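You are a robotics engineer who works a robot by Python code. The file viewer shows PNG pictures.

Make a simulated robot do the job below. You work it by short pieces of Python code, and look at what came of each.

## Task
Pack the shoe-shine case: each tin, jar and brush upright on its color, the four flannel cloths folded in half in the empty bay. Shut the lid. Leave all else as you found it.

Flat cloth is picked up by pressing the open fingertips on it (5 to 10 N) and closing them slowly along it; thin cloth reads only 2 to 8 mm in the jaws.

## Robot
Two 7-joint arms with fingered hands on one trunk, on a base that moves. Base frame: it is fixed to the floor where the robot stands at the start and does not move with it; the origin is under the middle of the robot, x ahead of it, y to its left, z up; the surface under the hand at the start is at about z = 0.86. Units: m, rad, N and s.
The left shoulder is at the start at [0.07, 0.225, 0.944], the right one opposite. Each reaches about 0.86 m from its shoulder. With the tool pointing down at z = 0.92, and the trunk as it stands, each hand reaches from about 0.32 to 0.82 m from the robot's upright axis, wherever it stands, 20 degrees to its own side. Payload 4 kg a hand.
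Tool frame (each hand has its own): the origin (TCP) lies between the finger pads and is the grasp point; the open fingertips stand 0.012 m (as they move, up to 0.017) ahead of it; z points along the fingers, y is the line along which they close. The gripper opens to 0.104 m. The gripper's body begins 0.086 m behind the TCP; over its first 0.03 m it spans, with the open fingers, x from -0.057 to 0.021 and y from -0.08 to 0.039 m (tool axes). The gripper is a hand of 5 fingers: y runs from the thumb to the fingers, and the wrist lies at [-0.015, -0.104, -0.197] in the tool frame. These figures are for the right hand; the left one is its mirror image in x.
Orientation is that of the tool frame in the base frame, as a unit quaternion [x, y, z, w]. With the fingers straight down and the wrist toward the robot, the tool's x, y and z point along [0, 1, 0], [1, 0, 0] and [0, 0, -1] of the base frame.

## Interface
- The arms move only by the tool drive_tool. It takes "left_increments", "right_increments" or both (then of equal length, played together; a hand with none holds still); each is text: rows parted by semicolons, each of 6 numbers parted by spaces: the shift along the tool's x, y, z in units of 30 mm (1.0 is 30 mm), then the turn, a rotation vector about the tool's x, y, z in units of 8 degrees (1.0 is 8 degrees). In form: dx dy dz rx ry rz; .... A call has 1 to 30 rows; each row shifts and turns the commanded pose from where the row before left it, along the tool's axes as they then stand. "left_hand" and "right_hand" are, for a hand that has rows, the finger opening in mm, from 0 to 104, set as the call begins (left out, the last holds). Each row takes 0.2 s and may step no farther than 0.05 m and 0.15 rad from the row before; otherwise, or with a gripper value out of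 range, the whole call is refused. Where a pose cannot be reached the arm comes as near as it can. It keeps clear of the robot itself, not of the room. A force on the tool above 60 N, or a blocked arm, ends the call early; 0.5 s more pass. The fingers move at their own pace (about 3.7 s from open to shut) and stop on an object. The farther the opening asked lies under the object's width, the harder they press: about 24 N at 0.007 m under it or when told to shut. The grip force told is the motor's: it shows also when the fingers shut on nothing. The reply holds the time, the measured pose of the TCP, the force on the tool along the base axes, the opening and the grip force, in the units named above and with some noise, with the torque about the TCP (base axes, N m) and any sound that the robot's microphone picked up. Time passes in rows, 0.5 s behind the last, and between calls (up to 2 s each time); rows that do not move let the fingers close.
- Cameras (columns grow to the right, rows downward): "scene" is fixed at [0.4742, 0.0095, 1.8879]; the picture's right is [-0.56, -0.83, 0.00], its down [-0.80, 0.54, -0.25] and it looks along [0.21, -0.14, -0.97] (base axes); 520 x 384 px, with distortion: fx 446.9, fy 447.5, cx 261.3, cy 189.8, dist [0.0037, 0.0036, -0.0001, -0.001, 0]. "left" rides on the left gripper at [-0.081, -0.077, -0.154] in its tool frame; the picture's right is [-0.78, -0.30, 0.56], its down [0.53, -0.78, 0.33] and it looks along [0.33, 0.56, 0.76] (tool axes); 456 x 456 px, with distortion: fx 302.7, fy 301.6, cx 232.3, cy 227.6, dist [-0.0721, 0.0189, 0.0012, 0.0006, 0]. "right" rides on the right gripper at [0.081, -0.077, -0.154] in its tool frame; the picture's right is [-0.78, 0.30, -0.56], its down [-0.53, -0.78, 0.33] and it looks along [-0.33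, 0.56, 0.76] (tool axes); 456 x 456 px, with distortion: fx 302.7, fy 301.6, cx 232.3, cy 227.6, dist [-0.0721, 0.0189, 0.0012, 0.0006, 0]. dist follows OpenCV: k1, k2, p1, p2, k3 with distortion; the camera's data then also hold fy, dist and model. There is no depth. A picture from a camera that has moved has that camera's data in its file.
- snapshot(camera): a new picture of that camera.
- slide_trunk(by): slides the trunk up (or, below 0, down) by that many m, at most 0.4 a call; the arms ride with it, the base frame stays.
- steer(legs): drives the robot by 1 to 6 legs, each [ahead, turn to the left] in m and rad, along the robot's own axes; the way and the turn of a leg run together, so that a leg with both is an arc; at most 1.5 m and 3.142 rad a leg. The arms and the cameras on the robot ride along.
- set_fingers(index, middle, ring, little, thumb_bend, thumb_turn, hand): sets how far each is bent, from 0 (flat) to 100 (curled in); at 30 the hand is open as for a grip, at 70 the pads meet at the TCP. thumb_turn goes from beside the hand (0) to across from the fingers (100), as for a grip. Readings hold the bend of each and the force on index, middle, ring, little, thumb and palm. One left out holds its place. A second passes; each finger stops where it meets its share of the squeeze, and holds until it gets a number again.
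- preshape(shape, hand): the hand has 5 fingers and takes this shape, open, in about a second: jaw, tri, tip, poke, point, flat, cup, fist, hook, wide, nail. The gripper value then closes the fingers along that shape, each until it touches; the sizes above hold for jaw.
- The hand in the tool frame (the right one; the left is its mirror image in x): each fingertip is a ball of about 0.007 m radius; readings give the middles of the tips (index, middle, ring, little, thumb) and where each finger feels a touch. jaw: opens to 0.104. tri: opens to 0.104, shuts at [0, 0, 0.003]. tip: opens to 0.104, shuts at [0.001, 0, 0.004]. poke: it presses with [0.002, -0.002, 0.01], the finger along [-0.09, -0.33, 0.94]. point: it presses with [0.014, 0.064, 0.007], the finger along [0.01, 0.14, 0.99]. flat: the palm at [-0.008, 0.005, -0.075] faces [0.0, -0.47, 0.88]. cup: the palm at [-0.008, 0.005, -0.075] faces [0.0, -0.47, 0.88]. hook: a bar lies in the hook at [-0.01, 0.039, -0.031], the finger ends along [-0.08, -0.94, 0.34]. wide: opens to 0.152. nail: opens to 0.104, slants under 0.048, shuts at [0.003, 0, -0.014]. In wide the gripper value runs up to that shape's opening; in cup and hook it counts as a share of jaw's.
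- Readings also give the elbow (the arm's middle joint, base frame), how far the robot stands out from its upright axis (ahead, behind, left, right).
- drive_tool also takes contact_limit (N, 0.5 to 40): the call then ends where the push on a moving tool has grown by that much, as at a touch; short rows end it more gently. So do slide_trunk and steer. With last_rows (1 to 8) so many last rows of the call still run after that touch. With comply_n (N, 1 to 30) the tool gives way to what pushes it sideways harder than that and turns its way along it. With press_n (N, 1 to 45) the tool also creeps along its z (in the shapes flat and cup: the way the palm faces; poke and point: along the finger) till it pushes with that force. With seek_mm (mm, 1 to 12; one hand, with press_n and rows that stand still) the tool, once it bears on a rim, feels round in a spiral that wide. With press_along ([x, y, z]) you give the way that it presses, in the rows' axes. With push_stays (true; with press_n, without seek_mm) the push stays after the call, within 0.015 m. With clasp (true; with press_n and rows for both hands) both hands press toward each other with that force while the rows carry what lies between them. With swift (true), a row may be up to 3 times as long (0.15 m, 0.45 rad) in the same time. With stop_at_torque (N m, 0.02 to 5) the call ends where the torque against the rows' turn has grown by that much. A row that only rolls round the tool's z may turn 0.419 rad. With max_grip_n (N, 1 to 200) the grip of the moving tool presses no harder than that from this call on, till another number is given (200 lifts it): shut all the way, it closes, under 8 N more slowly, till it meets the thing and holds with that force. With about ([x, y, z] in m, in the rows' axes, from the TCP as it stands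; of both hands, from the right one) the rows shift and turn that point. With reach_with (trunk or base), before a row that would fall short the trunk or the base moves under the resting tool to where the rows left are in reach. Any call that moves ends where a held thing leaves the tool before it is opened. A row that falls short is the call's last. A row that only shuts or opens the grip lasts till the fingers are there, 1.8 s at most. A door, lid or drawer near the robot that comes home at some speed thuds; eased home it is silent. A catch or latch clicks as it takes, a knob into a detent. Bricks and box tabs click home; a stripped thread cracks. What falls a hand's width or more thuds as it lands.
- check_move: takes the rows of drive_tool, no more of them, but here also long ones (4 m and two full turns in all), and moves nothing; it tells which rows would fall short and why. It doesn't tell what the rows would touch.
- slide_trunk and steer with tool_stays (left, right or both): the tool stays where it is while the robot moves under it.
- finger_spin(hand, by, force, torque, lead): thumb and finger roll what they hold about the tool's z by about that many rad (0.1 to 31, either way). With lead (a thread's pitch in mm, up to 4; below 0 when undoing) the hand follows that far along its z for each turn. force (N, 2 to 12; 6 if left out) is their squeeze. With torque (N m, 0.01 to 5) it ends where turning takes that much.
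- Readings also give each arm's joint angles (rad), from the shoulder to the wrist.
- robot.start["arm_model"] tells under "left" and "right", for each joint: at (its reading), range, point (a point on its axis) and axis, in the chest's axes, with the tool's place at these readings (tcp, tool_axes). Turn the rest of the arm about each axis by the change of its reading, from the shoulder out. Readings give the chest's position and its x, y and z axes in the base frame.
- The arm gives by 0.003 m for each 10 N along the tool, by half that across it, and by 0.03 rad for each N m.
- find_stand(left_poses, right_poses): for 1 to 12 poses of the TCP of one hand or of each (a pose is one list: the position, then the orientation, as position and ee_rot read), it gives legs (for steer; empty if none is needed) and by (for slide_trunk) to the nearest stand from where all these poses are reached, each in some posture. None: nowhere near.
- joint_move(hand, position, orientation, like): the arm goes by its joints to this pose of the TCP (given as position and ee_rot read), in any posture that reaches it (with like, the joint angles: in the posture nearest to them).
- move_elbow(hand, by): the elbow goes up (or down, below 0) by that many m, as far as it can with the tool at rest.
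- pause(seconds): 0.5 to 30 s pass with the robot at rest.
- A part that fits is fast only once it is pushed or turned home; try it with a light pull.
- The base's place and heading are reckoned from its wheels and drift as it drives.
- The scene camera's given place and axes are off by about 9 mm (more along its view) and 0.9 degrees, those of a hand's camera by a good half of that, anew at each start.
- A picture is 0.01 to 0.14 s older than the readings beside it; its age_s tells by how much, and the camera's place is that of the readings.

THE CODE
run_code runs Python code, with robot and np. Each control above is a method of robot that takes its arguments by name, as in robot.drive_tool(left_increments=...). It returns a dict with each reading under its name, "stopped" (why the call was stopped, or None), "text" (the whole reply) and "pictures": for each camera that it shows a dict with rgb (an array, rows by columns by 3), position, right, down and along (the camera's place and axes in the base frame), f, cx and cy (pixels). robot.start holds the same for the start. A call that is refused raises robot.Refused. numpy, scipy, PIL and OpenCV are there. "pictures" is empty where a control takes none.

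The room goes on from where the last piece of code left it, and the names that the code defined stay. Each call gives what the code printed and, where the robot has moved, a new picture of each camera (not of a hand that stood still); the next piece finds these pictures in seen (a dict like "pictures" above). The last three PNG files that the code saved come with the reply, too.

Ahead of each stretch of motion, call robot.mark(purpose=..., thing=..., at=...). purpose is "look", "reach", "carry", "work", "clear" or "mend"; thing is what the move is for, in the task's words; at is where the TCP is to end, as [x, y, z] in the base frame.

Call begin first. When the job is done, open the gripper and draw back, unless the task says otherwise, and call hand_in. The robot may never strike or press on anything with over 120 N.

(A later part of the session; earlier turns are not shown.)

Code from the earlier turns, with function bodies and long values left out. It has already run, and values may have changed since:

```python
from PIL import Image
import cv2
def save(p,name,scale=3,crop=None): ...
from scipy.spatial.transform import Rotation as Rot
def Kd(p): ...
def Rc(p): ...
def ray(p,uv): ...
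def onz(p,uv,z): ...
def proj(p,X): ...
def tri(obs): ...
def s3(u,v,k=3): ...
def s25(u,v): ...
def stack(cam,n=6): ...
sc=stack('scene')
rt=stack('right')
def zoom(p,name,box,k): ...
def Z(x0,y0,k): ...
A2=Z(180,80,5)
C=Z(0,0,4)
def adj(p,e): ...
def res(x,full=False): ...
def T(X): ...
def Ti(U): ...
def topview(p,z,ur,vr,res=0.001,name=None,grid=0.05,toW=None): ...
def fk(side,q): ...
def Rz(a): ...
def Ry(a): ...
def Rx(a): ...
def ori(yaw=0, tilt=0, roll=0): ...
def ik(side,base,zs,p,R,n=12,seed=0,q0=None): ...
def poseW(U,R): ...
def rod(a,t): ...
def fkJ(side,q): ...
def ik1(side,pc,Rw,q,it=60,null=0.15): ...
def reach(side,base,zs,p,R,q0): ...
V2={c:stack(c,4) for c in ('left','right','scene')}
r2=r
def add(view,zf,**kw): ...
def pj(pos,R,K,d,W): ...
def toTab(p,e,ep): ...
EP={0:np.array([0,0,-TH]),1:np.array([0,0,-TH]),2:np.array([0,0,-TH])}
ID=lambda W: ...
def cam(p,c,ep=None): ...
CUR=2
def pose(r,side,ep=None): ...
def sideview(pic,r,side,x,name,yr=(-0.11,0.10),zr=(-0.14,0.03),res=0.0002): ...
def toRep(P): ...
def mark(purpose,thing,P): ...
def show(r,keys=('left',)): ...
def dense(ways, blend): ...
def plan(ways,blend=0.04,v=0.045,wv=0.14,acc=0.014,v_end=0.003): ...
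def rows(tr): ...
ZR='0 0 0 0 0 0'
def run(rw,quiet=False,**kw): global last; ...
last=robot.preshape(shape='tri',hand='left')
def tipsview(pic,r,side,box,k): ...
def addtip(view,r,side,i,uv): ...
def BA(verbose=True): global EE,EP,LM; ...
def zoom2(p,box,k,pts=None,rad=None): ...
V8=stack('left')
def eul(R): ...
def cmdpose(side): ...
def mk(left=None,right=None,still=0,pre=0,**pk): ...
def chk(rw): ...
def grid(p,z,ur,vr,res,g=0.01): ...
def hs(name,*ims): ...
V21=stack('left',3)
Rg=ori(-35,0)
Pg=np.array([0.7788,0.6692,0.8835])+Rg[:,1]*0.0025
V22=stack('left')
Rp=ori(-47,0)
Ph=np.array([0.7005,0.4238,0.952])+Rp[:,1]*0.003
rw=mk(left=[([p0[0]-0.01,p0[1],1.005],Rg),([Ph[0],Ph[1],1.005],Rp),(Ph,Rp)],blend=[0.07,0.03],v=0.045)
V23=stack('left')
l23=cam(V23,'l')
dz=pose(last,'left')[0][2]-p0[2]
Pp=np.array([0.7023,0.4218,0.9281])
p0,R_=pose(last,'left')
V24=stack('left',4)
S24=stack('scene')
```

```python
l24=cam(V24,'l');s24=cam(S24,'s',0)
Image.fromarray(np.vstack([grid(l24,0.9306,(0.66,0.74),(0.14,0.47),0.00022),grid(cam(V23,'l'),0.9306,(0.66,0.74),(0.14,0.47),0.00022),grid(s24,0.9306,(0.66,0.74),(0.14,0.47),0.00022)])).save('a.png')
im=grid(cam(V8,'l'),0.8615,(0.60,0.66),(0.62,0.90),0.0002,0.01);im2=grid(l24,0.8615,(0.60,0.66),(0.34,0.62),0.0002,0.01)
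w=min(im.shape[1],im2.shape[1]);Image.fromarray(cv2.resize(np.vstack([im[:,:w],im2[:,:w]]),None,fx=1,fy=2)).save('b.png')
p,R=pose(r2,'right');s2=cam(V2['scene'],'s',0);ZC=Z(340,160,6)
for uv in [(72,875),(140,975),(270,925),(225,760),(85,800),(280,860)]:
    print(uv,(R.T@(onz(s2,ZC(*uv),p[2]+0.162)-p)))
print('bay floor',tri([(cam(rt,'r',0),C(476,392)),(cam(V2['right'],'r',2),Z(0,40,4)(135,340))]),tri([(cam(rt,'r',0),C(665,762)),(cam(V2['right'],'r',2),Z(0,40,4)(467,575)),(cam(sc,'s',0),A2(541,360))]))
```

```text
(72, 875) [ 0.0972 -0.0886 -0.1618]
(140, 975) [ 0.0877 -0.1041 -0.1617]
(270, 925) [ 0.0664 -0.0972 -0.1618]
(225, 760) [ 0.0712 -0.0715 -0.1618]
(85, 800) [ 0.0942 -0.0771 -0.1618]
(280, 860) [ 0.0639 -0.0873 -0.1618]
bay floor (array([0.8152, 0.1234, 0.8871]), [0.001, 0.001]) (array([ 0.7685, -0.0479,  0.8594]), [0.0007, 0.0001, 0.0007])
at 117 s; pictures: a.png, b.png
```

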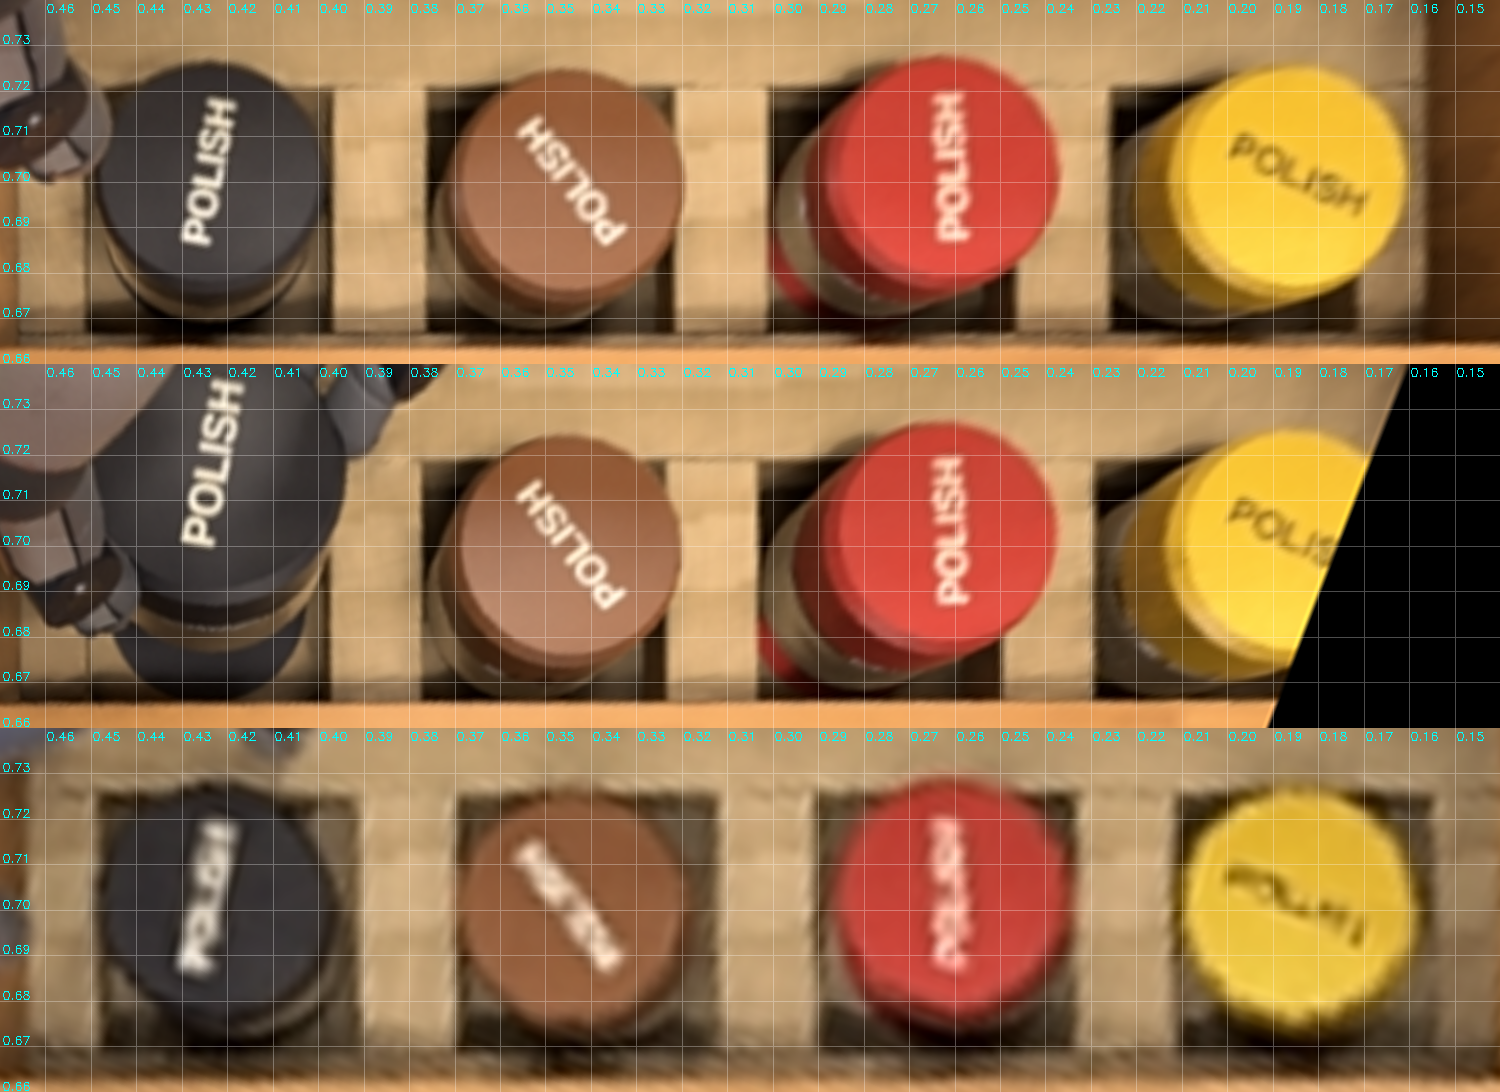

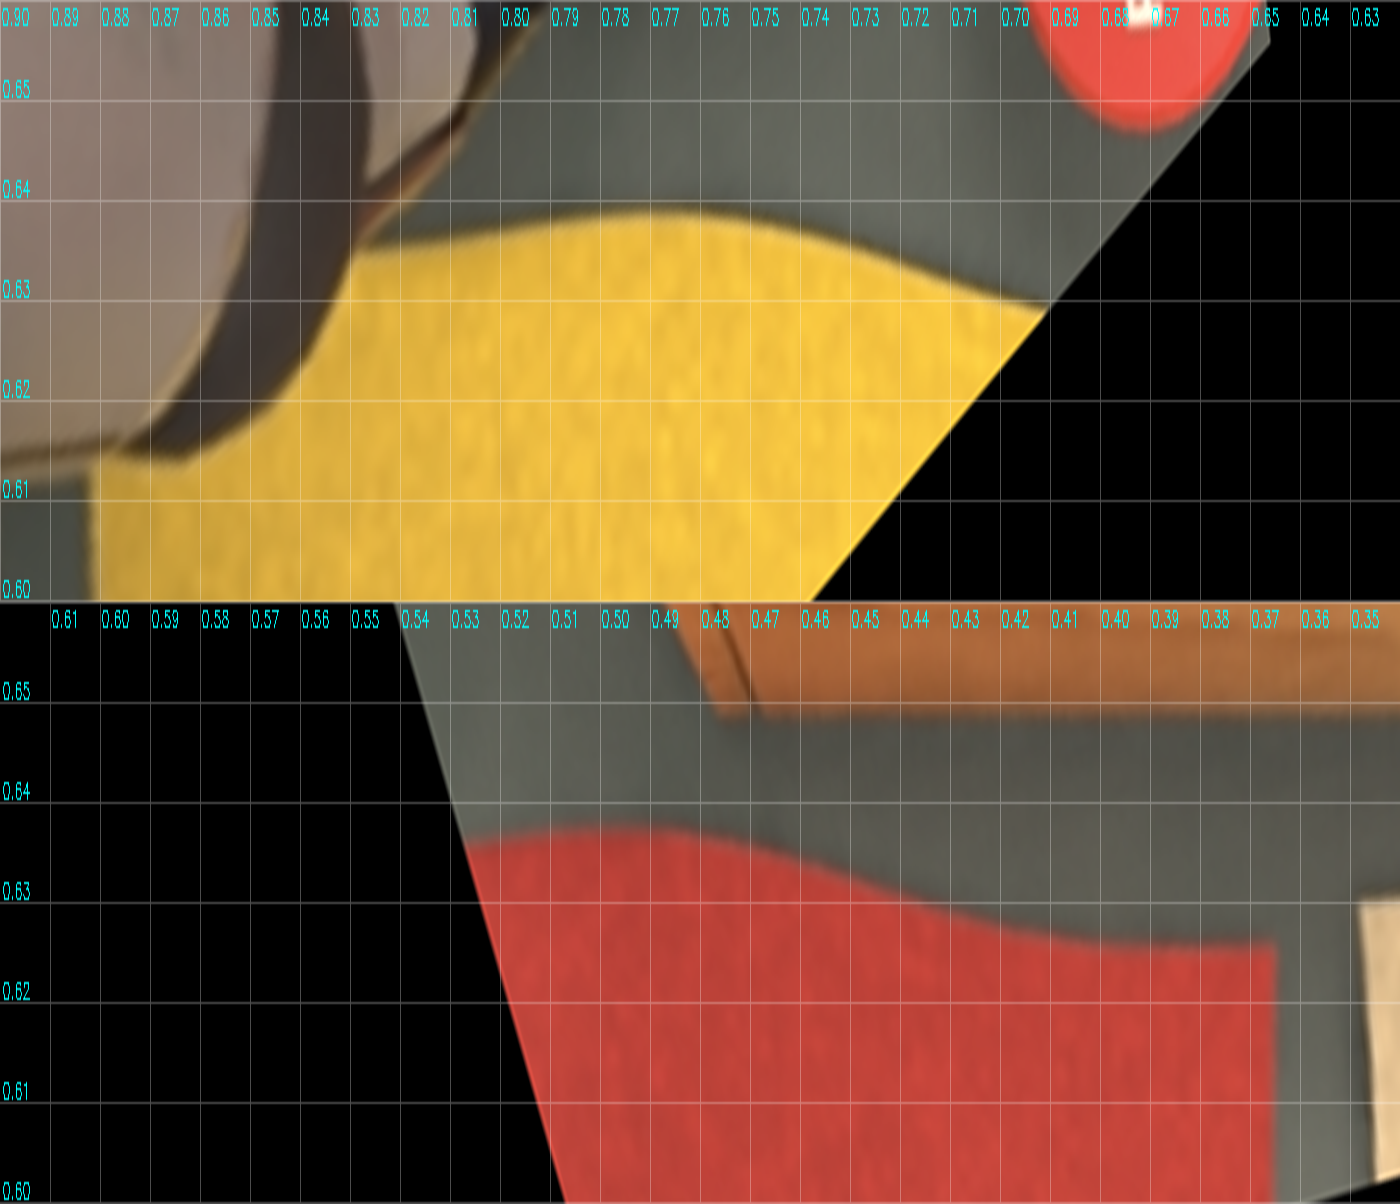

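```python
def basepose(r):
    e=EP[CUR];b=r['robot x, y, heading'];p=Rz(np.degrees(e[2]))@[b[0],b[1],0]+[e[0],e[1],0];return np.array([p[0],p[1],np.degrees(b[2]+e[2])])
print(basepose(last),last['stands out'])
H=0.09;YW=10
qn={'left':np.array(last['left_joint angles']),'right':np.array([2.0,1.0,-1.9,1.7,1.3,-1.1,0.8])}
def both(u,v,z,tilt=0,yw=YW,h=H,yaw=0):
    d=Rz(yaw)@[0,h,0]
    return {'left':(np.array([u,v,z])+d,ori(yaw-yw,tilt)),'right':(np.array([u,v,z])-d,ori(yaw+yw,tilt))}
def ev(base,zs,P):
    o=[]
    for s in ('left','right'):
        e,mg,j,el,q=reach(s,base,zs,*P[s],qn[s]);o.append('%s e%.3f m%.2f j%d elz%.2f'%(s[0],e,mg,j,el[2]))
    return ' | '.join(o)
for st in [(0.079,0.325),(0.10,0.30),(0.09,0.24)]:
  for zs in (1.064,):
    print('stand',st,zs)
    for hd in (-25,-16,-8): print(' bay',hd,ev(st+(hd,),zs,both(0.768,-0.021,0.89)))
    for nm,vc,hds in (('blue',-0.048,(-16,-8)),('cream',0.222,(-16,-8)),('red',0.492,(-16,-8,10)),('yellow',0.765,(15,25,35))):
        for hd in hds: print(' ',nm,hd,ev(st+(hd,),zs,both(0.51,vc,0.872)),'  lifted',ev(st+(hd,),zs,both(0.54,vc,1.0)))
```

```text
[  0.0835   0.3302 -16.6817] [0.63, 0.27, 0.58, 0.51]
stand (0.079, 0.325) 1.064
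 bay -25 l e0.000 m0.56 j2 elz1.07 | r e0.026 m0.33 j4 elz1.06
 bay -16 l e0.000 m0.23 j2 elz1.07 | r e0.000 m0.48 j4 elz1.06
 bay -8 l e0.017 m0.02 j2 elz1.08 | r e0.000 m0.81 j4 elz1.05
  blue -16 l e0.000 m0.25 j2 elz1.12 | r e0.000 m0.66 j4 elz1.06   lifted l e0.000 m0.28 j2 elz1.21 | r e0.000 m0.75 j6 elz1.10
  blue -8 l e0.000 m0.10 j2 elz1.10 | r e0.000 m0.57 j4 elz1.06   lifted l e0.000 m0.11 j2 elz1.19 | r e0.000 m0.72 j6 elz1.08
  cream -16 l e0.000 m0.11 j4 elz1.12 | r e0.000 m0.31 j4 elz1.07   lifted l e0.000 m0.29 j4 elz1.20 | r e0.000 m0.51 j4 elz1.15
  cream -8 l e0.000 m0.22 j4 elz1.12 | r e0.000 m0.19 j4 elz1.07   lifted l e0.000 m0.40 j4 elz1.21 | r e0.000 m0.40 j4 elz1.14
  red -16 l e0.017 m0.02 j4 elz1.08 | r e0.000 m0.27 j2 elz1.11   lifted l e0.000 m0.16 j4 elz1.07 | r e0.000 m0.29 j2 elz1.21
  red -8 l e0.000 m0.02 j4 elz1.07 | r e0.000 m0.41 j2 elz1.12   lifted l e0.000 m0.23 j4 elz1.08 | r e0.000 m0.44 j2 elz1.21
  red 10 l e0.000 m0.24 j4 elz1.06 | r e0.000 m0.35 j4 elz1.14   lifted l e0.000 m0.44 j4 elz1.12 | r e0.000 m0.52 j4 elz1.22
  yellow 15 l e0.000 m0.84 j4 elz1.05 | r e0.000 m0.03 j2 elz1.09   lifted l e0.000 m0.72 j6 elz1.09 | r e0.000 m0.03 j2 elz1.18
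  yellow 25 l e0.000 m0.98 j6 elz1.04 | r e0.000 m0.25 j2 elz1.11   lifted l e0.000 m0.74 j6 elz1.09 | r e0.000 m0.27 j2 elz1.19
  yellow 35 l e0.000 m0.95 j6 elz1.03 | r e0.000 m0.42 j6 elz1.13   lifted l e0.000 m0.73 j6 elz1.10 | r e0.000 m0.41 j6 elz1.21
stand (0.1, 0.3) 1.064
 bay -25 l e0.000 m0.65 j6 elz1.08 | r e0.000 m0.35 j4 elz1.06
 bay -16 l e0.000 m0.39 j2 elz1.07 | r e0.000 m0.81 j4 elz1.05
 bay -8 l e0.000 m0.11 j2 elz1.07 | r e0.000 m0.96 j6 elz1.05
  blue -16 l e0.000 m0.30 j2 elz1.14 | r e0.000 m0.53 j4 elz1.06   lifted l e0.000 m0.34 j2 elz1.22 | r e0.000 m0.72 j4 elz1.10
  blue -8 l e0.000 m0.15 j2 elz1.12 | r e0.000 m0.44 j4 elz1.06   lifted l e0.000 m0.18 j2 elz1.21 | r e0.000 m0.62 j4 elz1.08
  cream -16 l e0.005 m0.02 j4 elz1.12 | r e0.000 m0.24 j4 elz1.08   lifted l e0.000 m0.19 j4 elz1.20 | r e0.000 m0.44 j4 elz1.16
  cream -8 l e0.000 m0.11 j4 elz1.13 | r e0.000 m0.13 j4 elz1.07   lifted l e0.000 m0.29 j4 elz1.21 | r e0.000 m0.33 j4 elz1.16
  red -16 l e0.022 m0.02 j4 elz1.08 | r e0.000 m0.19 j2 elz1.12   lifted l e0.000 m0.13 j4 elz1.06 | r e0.000 m0.22 j2 elz1.21
  red -8 l e0.008 m0.02 j4 elz1.07 | r e0.000 m0.32 j2 elz1.13   lifted l e0.000 m0.19 j4 elz1.07 | r e0.000 m0.36 j2 elz1.22
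  red 10 l e0.000 m0.19 j4 elz1.06 | r e0.000 m0.38 j4 elz1.15   lifted l e0.000 m0.39 j4 elz1.11 | r e0.000 m0.52 j6 elz1.23
  yellow 15 l e0.000 m0.86 j4 elz1.06 | r e0.059 m0.02 j2 elz1.11   lifted l e0.000 m0.71 j6 elz1.09 | r e0.050 m0.02 j2 elz1.14
  yellow 25 l e0.000 m0.98 j6 elz1.04 | r e0.000 m0.16 j2 elz1.11   lifted l e0.000 m0.72 j6 elz1.09 | r e0.000 m0.17 j2 elz1.19
  yellow 35 l e0.000 m0.94 j6 elz1.03 | r e0.000 m0.38 j2 elz1.13   lifted l e0.000 m0.72 j6 elz1.10 | r e0.000 m0.40 j6 elz1.21
stand (0.09, 0.24) 1.064
 bay -25 l e0.000 m0.66 j6 elz1.08 | r e0.000 m0.45 j2 elz1.06
 bay -16 l e0.000 m0.59 j2 elz1.08 | r e0.000 m0.81 j2 elz1.05
 bay -8 l e0.000 m0.34 j2 elz1.07 | r e0.000 m0.96 j6 elz1.05
  blue -16 l e0.000 m0.47 j2 elz1.15 | r e0.000 m0.44 j4 elz1.06   lifted l e0.000 m0.50 j6 elz1.23 | r e0.000 m0.63 j4 elz1.10
  blue -8 l e0.000 m0.33 j2 elz1.13 | r e0.000 m0.34 j4 elz1.06   lifted l e0.000 m0.37 j2 elz1.22 | r e0.000 m0.53 j4 elz1.09
  cream -16 l e0.026 m0.02 j4 elz1.09 | r e0.000 m0.32 j4 elz1.09   lifted l e0.000 m0.13 j4 elz1.16 | r e0.000 m0.52 j4 elz1.18
  cream -8 l e0.000 m0.03 j4 elz1.09 | r e0.000 m0.21 j4 elz1.09   lifted l e0.000 m0.23 j4 elz1.18 | r e0.000 m0.40 j4 elz1.18
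  red -16 l e0.000 m0.08 j4 elz1.07 | r e0.000 m0.02 j2 elz1.08   lifted l e0.000 m0.26 j4 elz1.06 | r e0.000 m0.04 j2 elz1.21
  red -8 l e0.000 m0.12 j4 elz1.07 | r e0.000 m0.15 j2 elz1.12   lifted l e0.000 m0.31 j4 elz1.07 | r e0.000 m0.18 j2 elz1.21
  red 10 l e0.000 m0.30 j4 elz1.06 | r e0.000 m0.46 j2 elz1.14   lifted l e0.000 m0.49 j4 elz1.10 | r e0.000 m0.52 j2 elz1.23
  yellow 15 l e0.000 m0.97 j6 elz1.05 | r e0.180 m0.02 j2 elz1.10   lifted l e0.000 m0.66 j6 elz1.09 | r e0.173 m0.02 j2 elz1.20
  yellow 25 l e0.000 m0.91 j6 elz1.04 | r e0.014 m0.02 j2 elz1.05   lifted l e0.000 m0.67 j6 elz1.09 | r e0.021 m0.02 j2 elz1.14
  yellow 35 l e0.000 m0.87 j6 elz1.03 | r e0.000 m0.22 j2 elz1.10   lifted l e0.000 m0.65 j6 elz1.10 | r e0.000 m0.22 j2 elz1.17
at 117 s; pictures: none, as the robot has not moved
```

```python
B=basepose(last);zs=last['chest position'][2]
def tabfk(side,q):
    p,R,P,J=fkJ(side,np.array(q));Rb=Rz(B[2]);b=np.array([B[0],B[1],zs]);return Rb@p+b,Rb@R,P@Rb.T+b
q0=np.array(last['right_joint angles']);print(q0)
for tgt in ([0.51,-0.138,1.03],[0.45,-0.20,1.05],[0.40,-0.25,1.08]):
    e,mg,j,el,q1=reach('right',B,zs,tgt,ori(10,0),qn['right']);print(tgt,e,q1,el)
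    a,b=tabfk('right',q0)[0],np.array(tgt)
    for t in np.linspace(0,1,7):
        p,R,P=tabfk('right',q0+(q1-q0)*t);d=(b-a)/np.linalg.norm(b-a);print('   ',p.round(3),eul(R).round(0),P[3].round(2),'dev',np.linalg.norm(np.cross(p-a,d)).round(3))
P=both(0.51,-0.048,0.875)
rw=mk(right=[P['right']]);chk(rw)
rw=mk(right=[P['right'],both(0.55,-0.021,1.0)['right'],both(0.768,-0.021,0.89)['right']]);chk(rw)
```

```text
[-0.581  2.388  1.459  1.332  1.785 -1.751  0.585]
[0.51, -0.138, 1.03] 1.557073199891343e-16 [ 1.8197  1.1858 -1.38    1.7145  1.6693 -1.3294  0.1   ] [ 0.1312 -0.2305  1.1031]
    [ 0.476 -0.069  1.285] [-17.   0.   0.] [ 0.16 -0.15  1.28] dev 0.0
    [ 0.392 -0.198  1.291] [-31.   5.  -1.] [ 0.06 -0.17  1.26] dev 0.153
    [ 0.319 -0.292  1.235] [-38.   5.   5.] [-0.01 -0.19  1.21] dev 0.263
    [ 0.31  -0.327  1.142] [-36.   2.  11.] [-0.03 -0.21  1.13] dev 0.285
    [ 0.369 -0.3    1.064] [-24.   0.  15.] [ 0.   -0.23  1.08] dev 0.217
    [ 0.451 -0.224  1.031] [-7.  1. 12.] [ 0.07 -0.24  1.07] dev 0.103
    [ 0.51  -0.138  1.03 ] [10. -0. -0.] [ 0.13 -0.23  1.1 ] dev 0.0
[0.45, -0.2, 1.05] 1.5474676980171068e-16 [ 1.8682  1.3455 -1.3477  1.6734  1.7613 -1.4291 -0.0852] [ 0.0785 -0.2343  1.0958]
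    [ 0.476 -0.069  1.285] [-17.   0.   0.] [ 0.16 -0.15  1.28] dev 0.0
    [ 0.389 -0.188  1.298] [-29.   5.  -3.] [ 0.06 -0.16  1.27] dev 0.138
    [ 0.308 -0.28   1.255] [-36.   5.   1.] [-0.02 -0.18  1.22] dev 0.23
    [ 0.279 -0.324  1.172] [-34.   2.   7.] [-0.05 -0.2   1.15] dev 0.242
    [ 0.317 -0.316  1.094] [-23.   1.  11.] [-0.03 -0.21  1.1 ] dev 0.179
    [ 0.388 -0.265  1.054] [-7.  1.  9.] [ 0.02 -0.23  1.07] dev 0.083
    [ 0.45 -0.2   1.05] [10.  0. -0.] [ 0.08 -0.23  1.1 ] dev 0.0
[0.4, -0.25, 1.08] 1.2002547964962045e-16 [ 1.9438  1.4169 -1.3134  1.5599  1.808  -1.5722 -0.2381] [ 0.0535 -0.2329  1.0945]
    [ 0.476 -0.069  1.285] [-17.   0.   0.] [ 0.16 -0.15  1.28] dev 0.0
    [ 0.382 -0.186  1.306] [-28.   5.  -4.] [ 0.06 -0.16  1.27] dev 0.126
    [ 0.289 -0.277  1.272] [-35.   5.  -0.] [-0.02 -0.17  1.23] dev 0.203
    [ 0.248 -0.327  1.194] [-33.   2.   6.] [-0.05 -0.19  1.16] dev 0.205
    [ 0.273 -0.331  1.119] [-22.   1.  10.] [-0.04 -0.21  1.1 ] dev 0.144
    [ 0.338 -0.298  1.079] [-6.  2.  9.] [ 0.   -0.23  1.08] dev 0.062
    [ 0.4  -0.25  1.08] [10. -0. -0.] [ 0.05 -0.23  1.09] dev 0.0
13 rows; ['every row is in reach']
20 rows; ['right hand would fall short: row 17, 18, 19, 20 (row 17: joint 1, 2 at its end (1 is at the shoulder); short by 0.022 m and 0.0 rad; another posture of the arm reaches the last pose; with reach_with the robot looks for a place from which the rows are in reach)']
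at 117 s; pictures: scene
```

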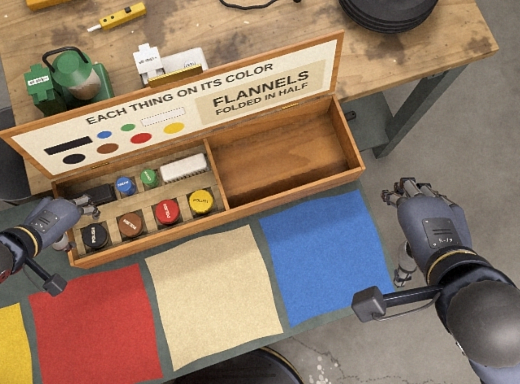

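```python
def toRepR(R): return Rz(np.degrees(EP[CUR][2])).T@R
mark('reach','blue flannel cloth',[0.51,-0.138,0.872])
last=robot.preshape(shape='tri',hand='right')
for tgt in ([0.51,-0.138,1.03],[0.45,-0.20,1.05],[0.40,-0.25,1.08],[0.35,-0.27,1.1]):
    e,mg,j,el,q1=reach('right',B,zs,tgt,ori(10,0),np.array([2.0,1.2,-1.8,1.7,1.4,-1.3,0.4]))
    try:
        last=robot.joint_move(hand='right',position=[float(x) for x in toRep(tgt)],orientation=[float(x) for x in Rot.from_matrix(toRepR(ori(10,0))).as_quat()],like=[float(x) for x in q1]);break
    except robot.Refused as ex: print(tgt,'refused',ex)
show(last,('left','right'))
```

```text
stopped: None t 123.3
left [0.7037 0.4215 0.9998] yaw/tilt/roll [-47.1  -0.2   0.1] F [1.1, 0.9, 2.2] w 0.0552 g 0.0 ff [0.1, 0.1, 0.1, 0.1, 0.0, 0.0] 
    q [1.986, 1.066, -1.707, 1.731, 1.709, -1.129, 0.161] elb [0.456 0.747 1.133] chest z 1.0643
right [ 0.5108 -0.1375  1.0303] yaw/tilt/roll [10.   0.3  0. ] F [3.1, -0.1, -0.2] w 0.102 g 0.1 ff [0.0, 0.1, 0.0, 0.1, 0.0, 0.0] 
    q [1.735, 1.185, -1.269, 1.723, 1.644, -1.361, 0.101] elb [ 0.136 -0.23   1.093] chest z 1.0643
at 123 s; pictures: scene, right
```

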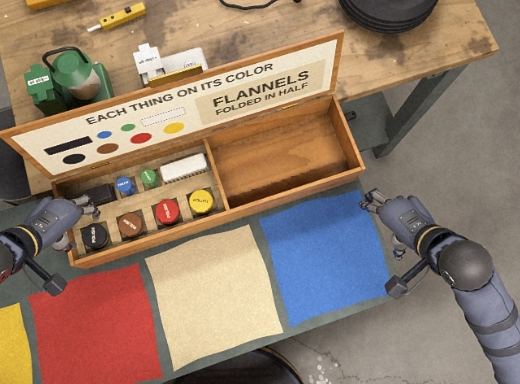

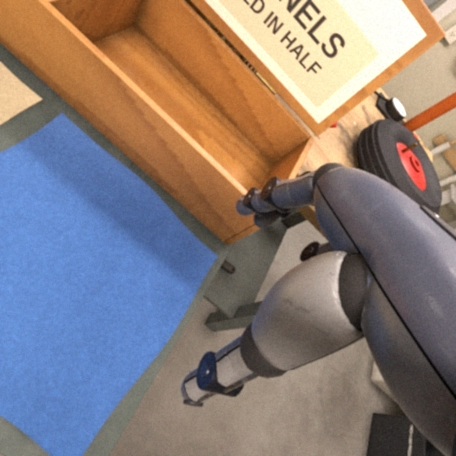

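```python
V25=stack('right',4);r25=last;c25=cam(V25,'r')
hs('a.png',grid(c25,0.8615,(0.36,0.86),(-0.22,0.16),0.0006,0.02),grid(c25,0.949,(0.36,0.86),(-0.22,0.16),0.0006,0.02))
def W2(*Ps): return dict(left=[P['left'] for P in Ps],right=[P['right'] for P in Ps])
def longrows(Ps):
    out={}
    for s in ('left','right'):
        tr=[cmdpose(s)]+[P[s] for P in Ps];out[s]=rows(tr)
    return out
for h,yw in ((0.09,10),(0.09,5),(0.085,10),(0.09,15),(0.095,10)):
    f=lambda u,v,z,t=0:both(u,v,z,t,yw,h)
    print(h,yw,end=' ');chk(longrows([f(0.51,-0.048,0.98),f(0.51,-0.048,0.872),f(0.52,-0.04,1.0),f(0.66,-0.021,1.0),f(0.72,-0.021,0.94),f(0.77,-0.021,0.89),f(0.785,-0.021,0.95)]))
```

```text
0.09 10 7 rows; ['right hand would fall short: row 7 (row 7: joint 4 at its end (1 is at the shoulder); short by 0.016 m and 0.0 rad; the last pose is in reach with the trunk moved by 0.1 m; with reach_with the robot looks for a place from which the rows are in reach)']
0.09 5 7 rows; ['every row is in reach']
0.085 10 7 rows; ['right hand would fall short: row 7 (row 7: the arm is stretched; short by 0.01 m and 0.0 rad; the last pose is in reach with the trunk moved by 0.05 m; with reach_with the robot looks for a place from which the rows are in reach)']
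0.09 15 7 rows; ['right hand would fall short: row 7 (row 7: the arm is stretched; short by 0.036 m and 0.0 rad; no clear posture reaches the last pose from here; it does with the base 0.1 m ahead and 0.0 to the left; it does with the tool turned by [0.017, -0.524, 0.0] rad about the base axes; with reach_with the robot looks for a place from which the rows are in reach)']
0.095 10 7 rows; ['right hand would fall short: row 7 (row 7: joint 4 at its end (1 is at the shoulder); short by 0.022 m and 0.0 rad; no clear posture reaches the last pose from here; it does with the base 0.1 m ahead and 0.0 to the left; it does with the tool turned by [-0.035, -0.524, 0.0] rad about the base axes; with reach_with the robot looks for a place from which the rows are in reach)']
at 123 s; pictures: scene, a.png
```

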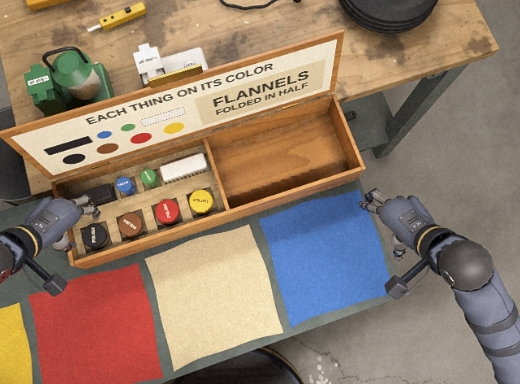

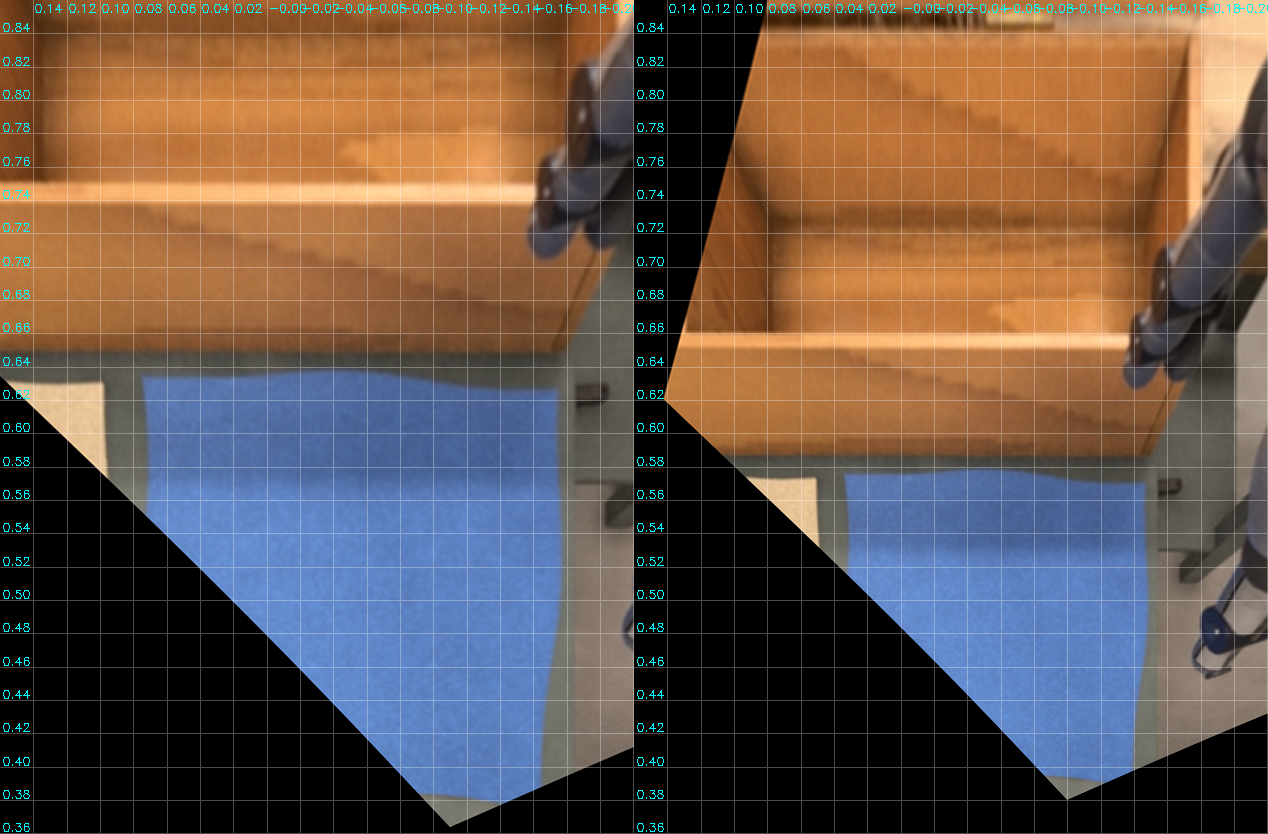

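```python
def camgap(rw):
    cs={}
    for s in ('left','right'):
        p,R=cmdpose(s);o=np.array([-0.081 if s=='left' else 0.081,-0.087,-0.162]);l=[p+R@o]
        for row in rw[s]:
            d=np.array(row.split(),float);p=p+R@d[:3]*0.03;R=R@Rot.from_rotvec(np.radians(d[3:]*8)).as_matrix();l.append(p+R@o)
        cs[s]=np.array(l)
    return np.linalg.norm(cs['left']-cs['right'],axis=1).min().round(3)
def grips(uL,uR,vc,z,tilt=0,yw=10,h=0.09):
    return {'left':(np.array([uL,vc+h,z]),ori(-yw,tilt)),'right':(np.array([uR,vc-h,z]),ori(yw,tilt))}
G=lambda z:grips(0.5095,0.5045,-0.051,z,0.7)
rw=mk(left=[([0.56,0.25,1.01],ori(-25,0)),G(0.95)['left'],G(0.877)['left']],right=[([0.508,-0.14,1.0],ori(10,0)),G(0.95)['right'],G(0.877)['right']],blend=[0.08,0.05]);chk(rw);print('cam gap',camgap(rw))
mark('reach','blue flannel cloth',G(0.872)['left'][0])
run(rw,left_hand=54,right_hand=54)
mark('work','blue flannel cloth',G(0.872)['left'][0])
run({'left':[ZR]*5,'right':[ZR]*5},press_n=6);print(last['left_fingertips'],last['right_fingertips'])
```

```text
15 rows; ['every row is in reach']
cam gap 0.052
stopped: None t 126.9
left [0.5102 0.0381 0.8773] yaw/tilt/roll [-9.8  0.5 -0.1] F [-0.1, -1.5, 1.3] w 0.0542 g 0.0 ff [0.1, 0.1, 0.0, 0.0, 0.0, 0.1] 
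    q [1.679, -0.157, -1.649, 1.515, 1.044, -1.63, 1.796] elb [0.506 0.366 1.099] chest z 1.0657
right [ 0.5044 -0.1412  0.8767] yaw/tilt/roll [10.   0.7 -0.1] F [2.0, 0.9, -0.9] w 0.053 g 0.1 ff [0.0, 0.0, 0.0, 0.1, 0.0, 0.1] 
    q [1.445, 1.311, -1.4, 1.869, 1.487, -0.972, 0.103] elb [ 0.098 -0.235  1.056] chest z 1.0657
>> left joints allow a turn about the tool's z of: [2.793, -0.524]
>> right joints allow a turn about the tool's z of: [2.967, -2.967]
stopped: None t 128.4
left [0.5092 0.0388 0.8721] yaw/tilt/roll [-9.8  0.6 -0.1] F [-0.3, -0.6, 2.8] w 0.0542 g 0.0 ff [0.1, 0.1, 0.0, 0.1, 0.0, 0.1] 
    q [1.669, -0.159, -1.658, 1.517, 1.035, -1.625, 1.801] elb [0.506 0.365 1.096] chest z 1.0658
right [ 0.5048 -0.1406  0.8725] yaw/tilt/roll [10.1  0.5 -0.3] F [1.0, -0.7, 6.7] w 0.0542 g 0.0 ff [0.0, 0.1, 0.0, 0.1, 0.1, 0.0] 
    q [1.435, 1.306, -1.401, 1.866, 1.478, -0.965, 0.105] elb [ 0.099 -0.234  1.055] chest z 1.0658
>> left joints allow a turn about the tool's z of: [2.793, -0.524]
>> right joints allow a turn about the tool's z of: [2.793, -2.967]
[[-0.0083, 0.0343, 0.004], [0.008, 0.0338, 0.0041], [0.0243, -0.007, -0.0554], [0.0363, -0.0077, -0.062], [0.0006, -0.0351, 0.0026]] [[0.0078, 0.0336, 0.0042], [-0.0077, 0.0337, 0.0028], [-0.0247, -0.0075, -0.0548], [-0.0362, -0.0078, -0.0611], [-0.0011, -0.0352, 0.0026]]
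at 128 s; pictures: scene, right, left
```

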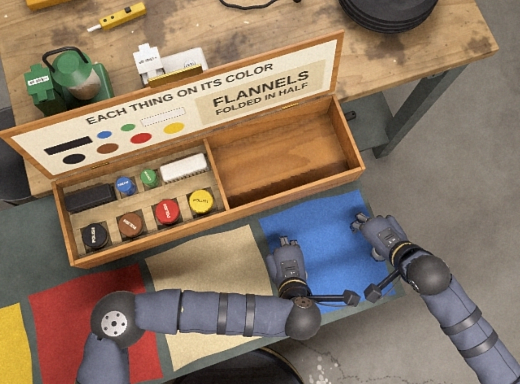

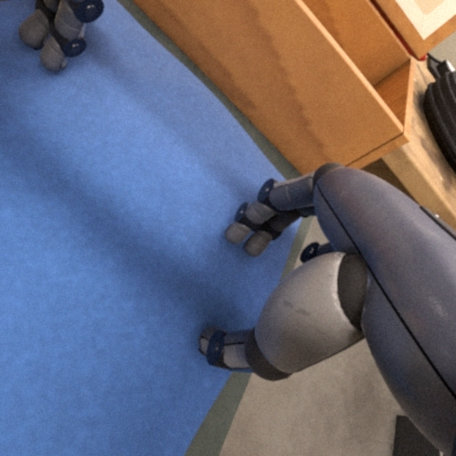

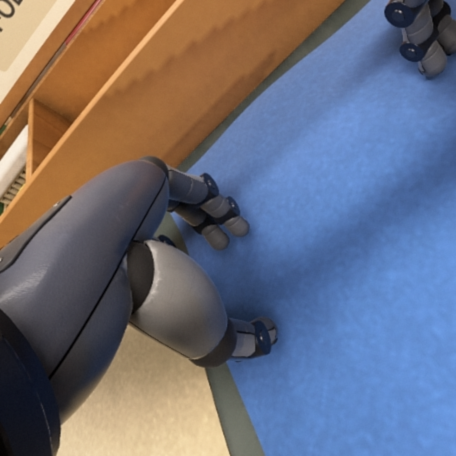

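```python
run({'left':[ZR]*4,'right':[ZR]*4},press_n=7)
run({'left':[ZR]*6,'right':[ZR]*6},press_n=7,left_hand=0,right_hand=0,max_grip_n=18);print(last['left_fingertips'],last['right_fingertips'])
def views(name='a.png',n=3,k=1.7):
    global VL,VR,VS
    VL,VR,VS=stack('left',n),stack('right',n),stack('scene',n)
    f=lambda p:cv2.resize(np.clip(p['rgb'],0,255).astype(np.uint8),None,fx=k,fy=k,interpolation=cv2.INTER_CUBIC)
    hs(name,f(VL),f(VR))
views();zoom(VS,'b.png',(200,80,460,350),5)
```

```text
stopped: None t 129.7
left [0.5091 0.0384 0.8723] yaw/tilt/roll [-9.8  0.4 -0.1] F [-1.2, -0.4, 7.8] w 0.055 g 0.0 ff [0.1, 0.1, 0.1, 0.0, 0.0, 0.0] 
    q [1.667, -0.159, -1.655, 1.513, 1.037, -1.623, 1.798] elb [0.506 0.365 1.095] chest z 1.0658
right [ 0.5048 -0.1408  0.8721] yaw/tilt/roll [10.1  0.5 -0.3] F [0.7, -1.7, 7.2] w 0.054 g 0.0 ff [0.0, 0.1, 0.0, 0.0, 0.0, 0.1] 
    q [1.433, 1.304, -1.403, 1.864, 1.478, -0.965, 0.105] elb [ 0.099 -0.234  1.055] chest z 1.0658
>> left joints allow a turn about the tool's z of: [2.793, -0.524]
>> right joints allow a turn about the tool's z of: [2.793, -2.967]
stopped: None t 134.4
left [0.5099 0.0395 0.8709] yaw/tilt/roll [-9.8  0.7 -0.2] F [1.0, 0.7, 6.1] w 0.0072 g 17.6 ff [0.0, 0.1, 0.0, 0.0, 0.0, 0.0] 
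    q [1.665, -0.157, -1.658, 1.517, 1.03, -1.623, 1.803] elb [0.506 0.366 1.094] chest z 1.0658
right [ 0.5056 -0.1392  0.8717] yaw/tilt/roll [10.1  1.1 -0.3] F [2.1, -0.2, 7.9] w 0.0036 g 18.3 ff [0.0, 0.0, 0.0, 0.0, 0.0, 0.0] 
    q [1.428, 1.307, -1.4, 1.869, 1.475, -0.951, 0.106] elb [ 0.098 -0.235  1.054] chest z 1.0658
>> left joints allow a turn about the tool's z of: [2.793, -0.524]
>> right joints allow a turn about the tool's z of: [2.793, -2.967]
[[-0.0087, 0.0103, 0.0029], [0.0089, 0.005, 0.0026], [0.0251, -0.0037, -0.065], [0.0368, -0.0056, -0.0699], [-0.0022, -0.0047, 0.0008]] [[0.0086, 0.0042, 0.0025], [-0.0099, -0.003, 0.0017], [-0.0259, -0.0037, -0.0646], [-0.0373, -0.005, -0.0703], [0.0022, -0.0137, 0.0016]]
at 134 s; pictures: scene, right, left, a.png, b.png
```

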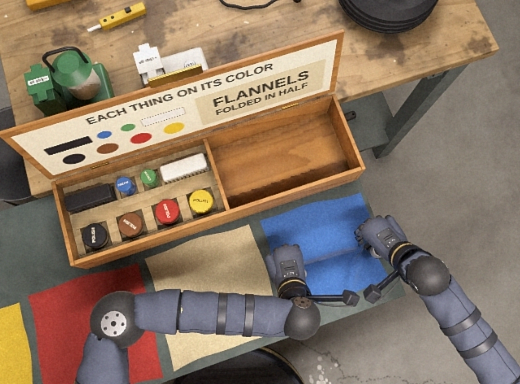

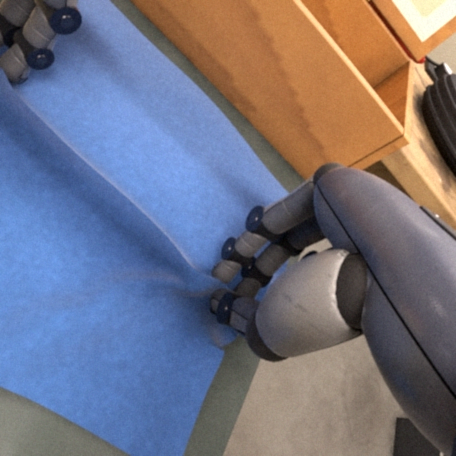

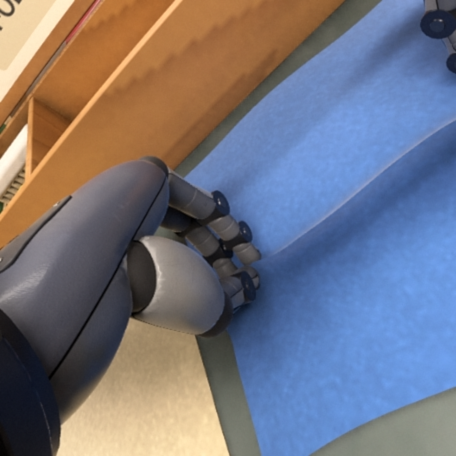

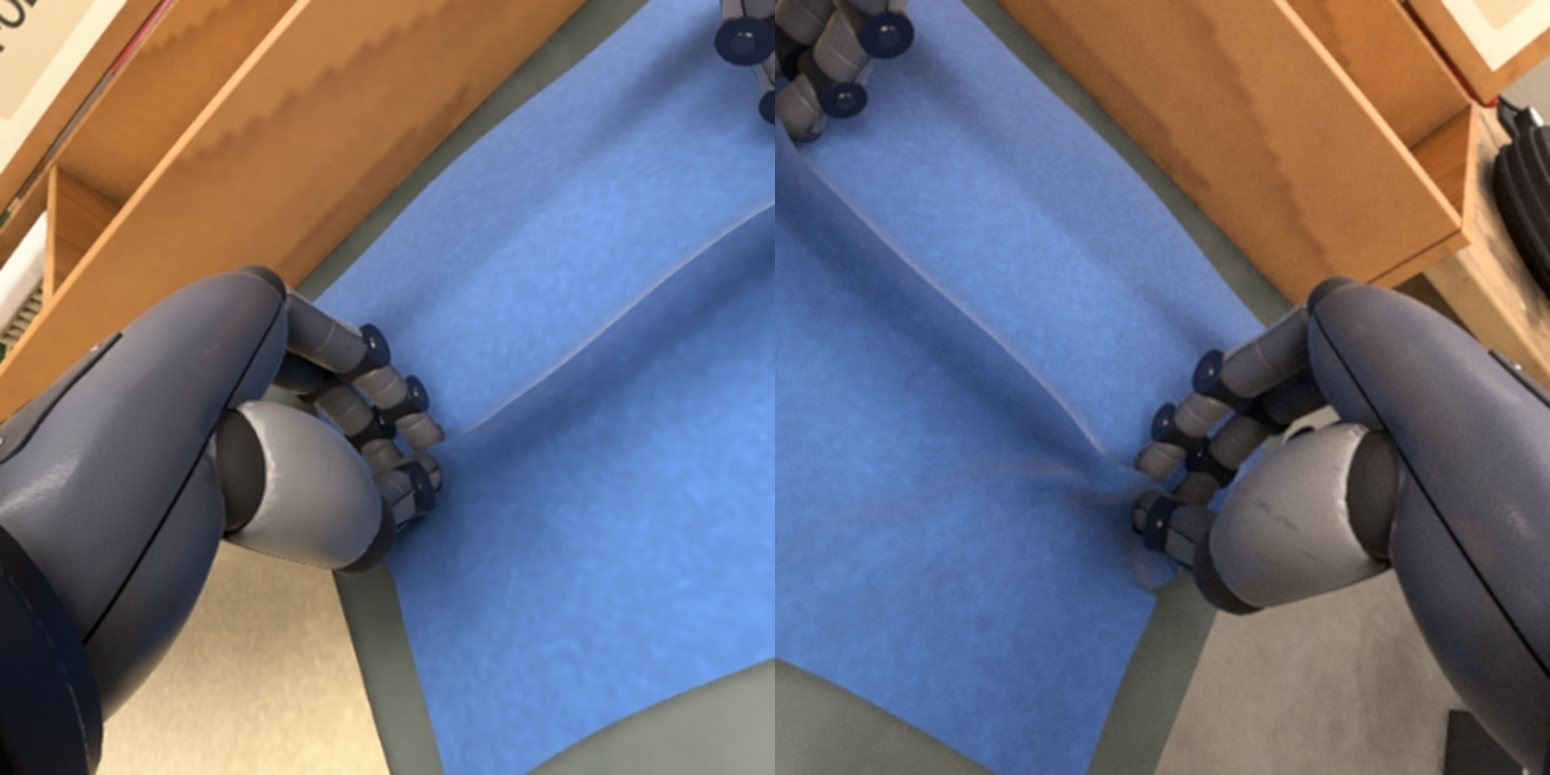

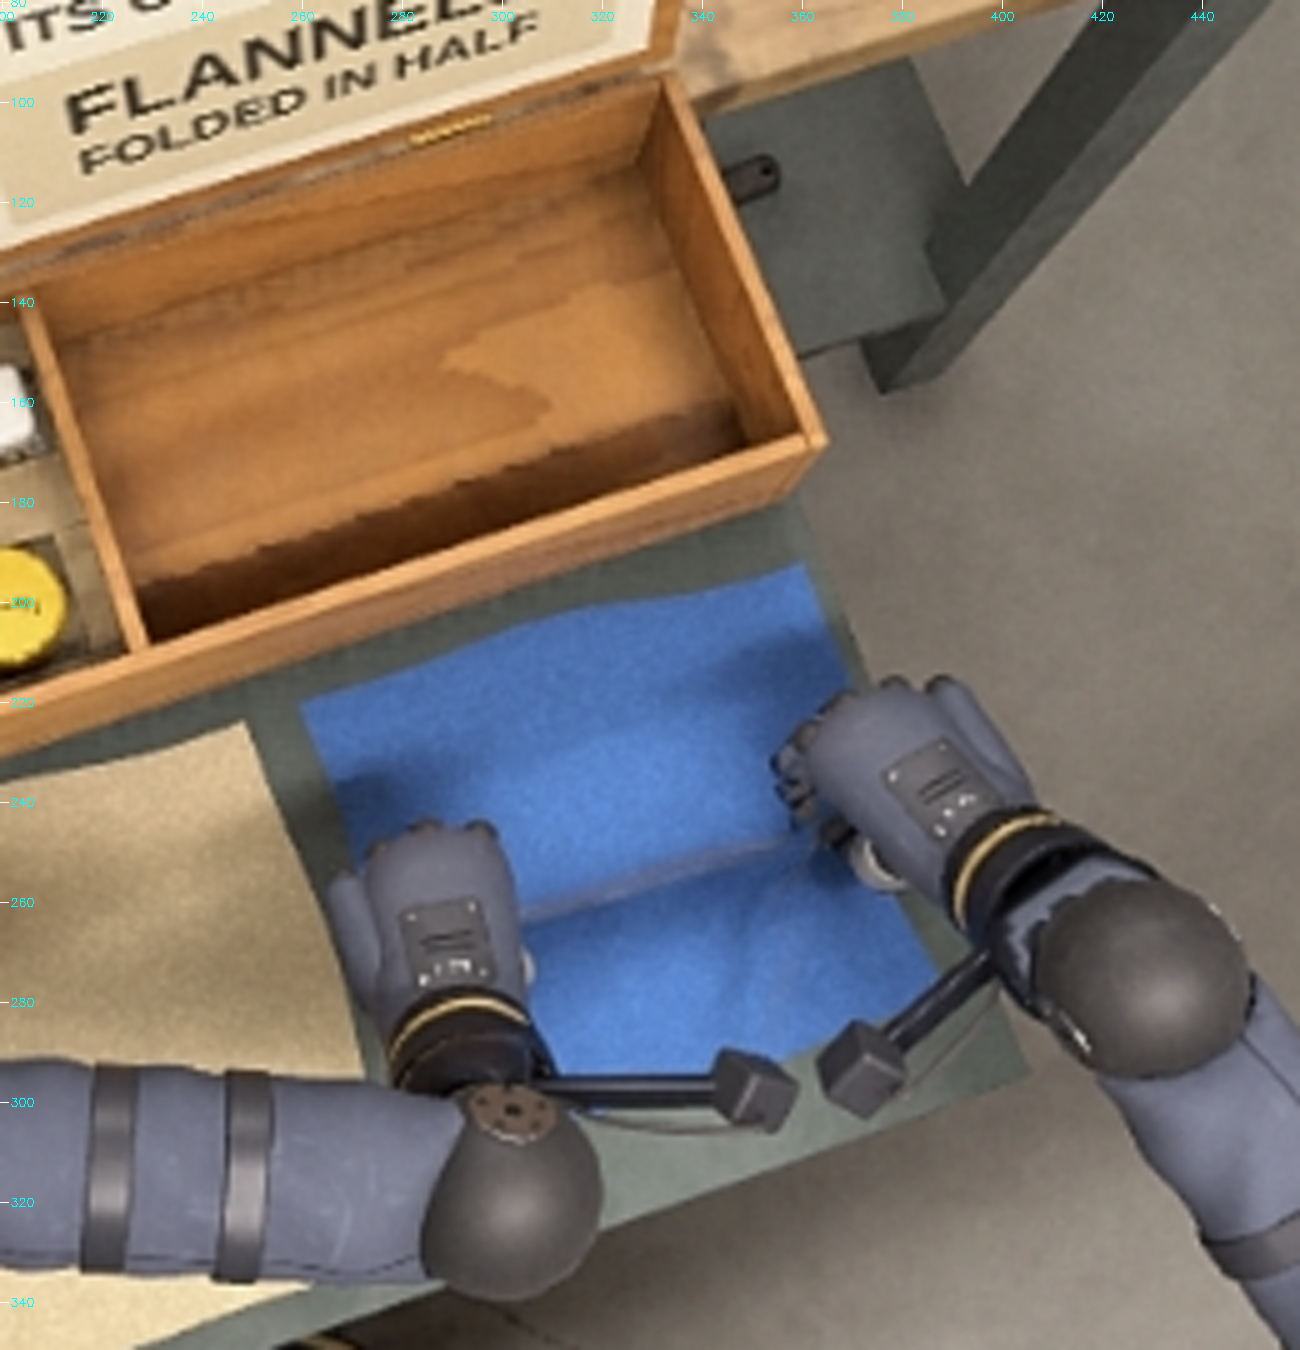

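```python
hs('b.png',grid(cam(VL,'l'),0.8615,(0.36,0.66),(-0.20,0.10),0.0005,0.02),grid(cam(VR,'r'),0.8615,(0.36,0.66),(-0.20,0.10),0.0005,0.02))
mark('carry','blue flannel cloth',[0.768,0.069,0.89])
Q=grips(0.5095,0.5045,-0.051,0.93)
run(mk(**W2(Q),v=0.012,acc=0.004,v_end=0.006))
views()
```

```text
stopped: None t 136.7
left [0.5095 0.0385 0.9296] yaw/tilt/roll [-9.8  0.1  0.1] F [1.9, 0.0, 0.5] w 0.0034 g 17.9 ff [0.0, 0.1, 0.1, 0.0, 0.0, 0.0] 
    q [1.744, -0.154, -1.552, 1.494, 1.105, -1.698, 1.728] elb [0.504 0.367 1.122] chest z 1.0657
right [ 0.5051 -0.141   0.9299] yaw/tilt/roll [10.   0.3  0.2] F [1.2, 1.4, -1.3] w 0.0022 g 18.2 ff [0.1, 0.0, 0.1, 0.0, 0.0, 0.1] 
    q [1.518, 1.286, -1.318, 1.843, 1.553, -1.121, 0.098] elb [ 0.105 -0.235  1.065] chest z 1.0657
>> left joints allow a turn about the tool's z of: [2.793, -0.524]
>> right joints allow a turn about the tool's z of: [3.142, -2.793]
at 137 s; pictures: scene, right, left, b.png, a.png
```

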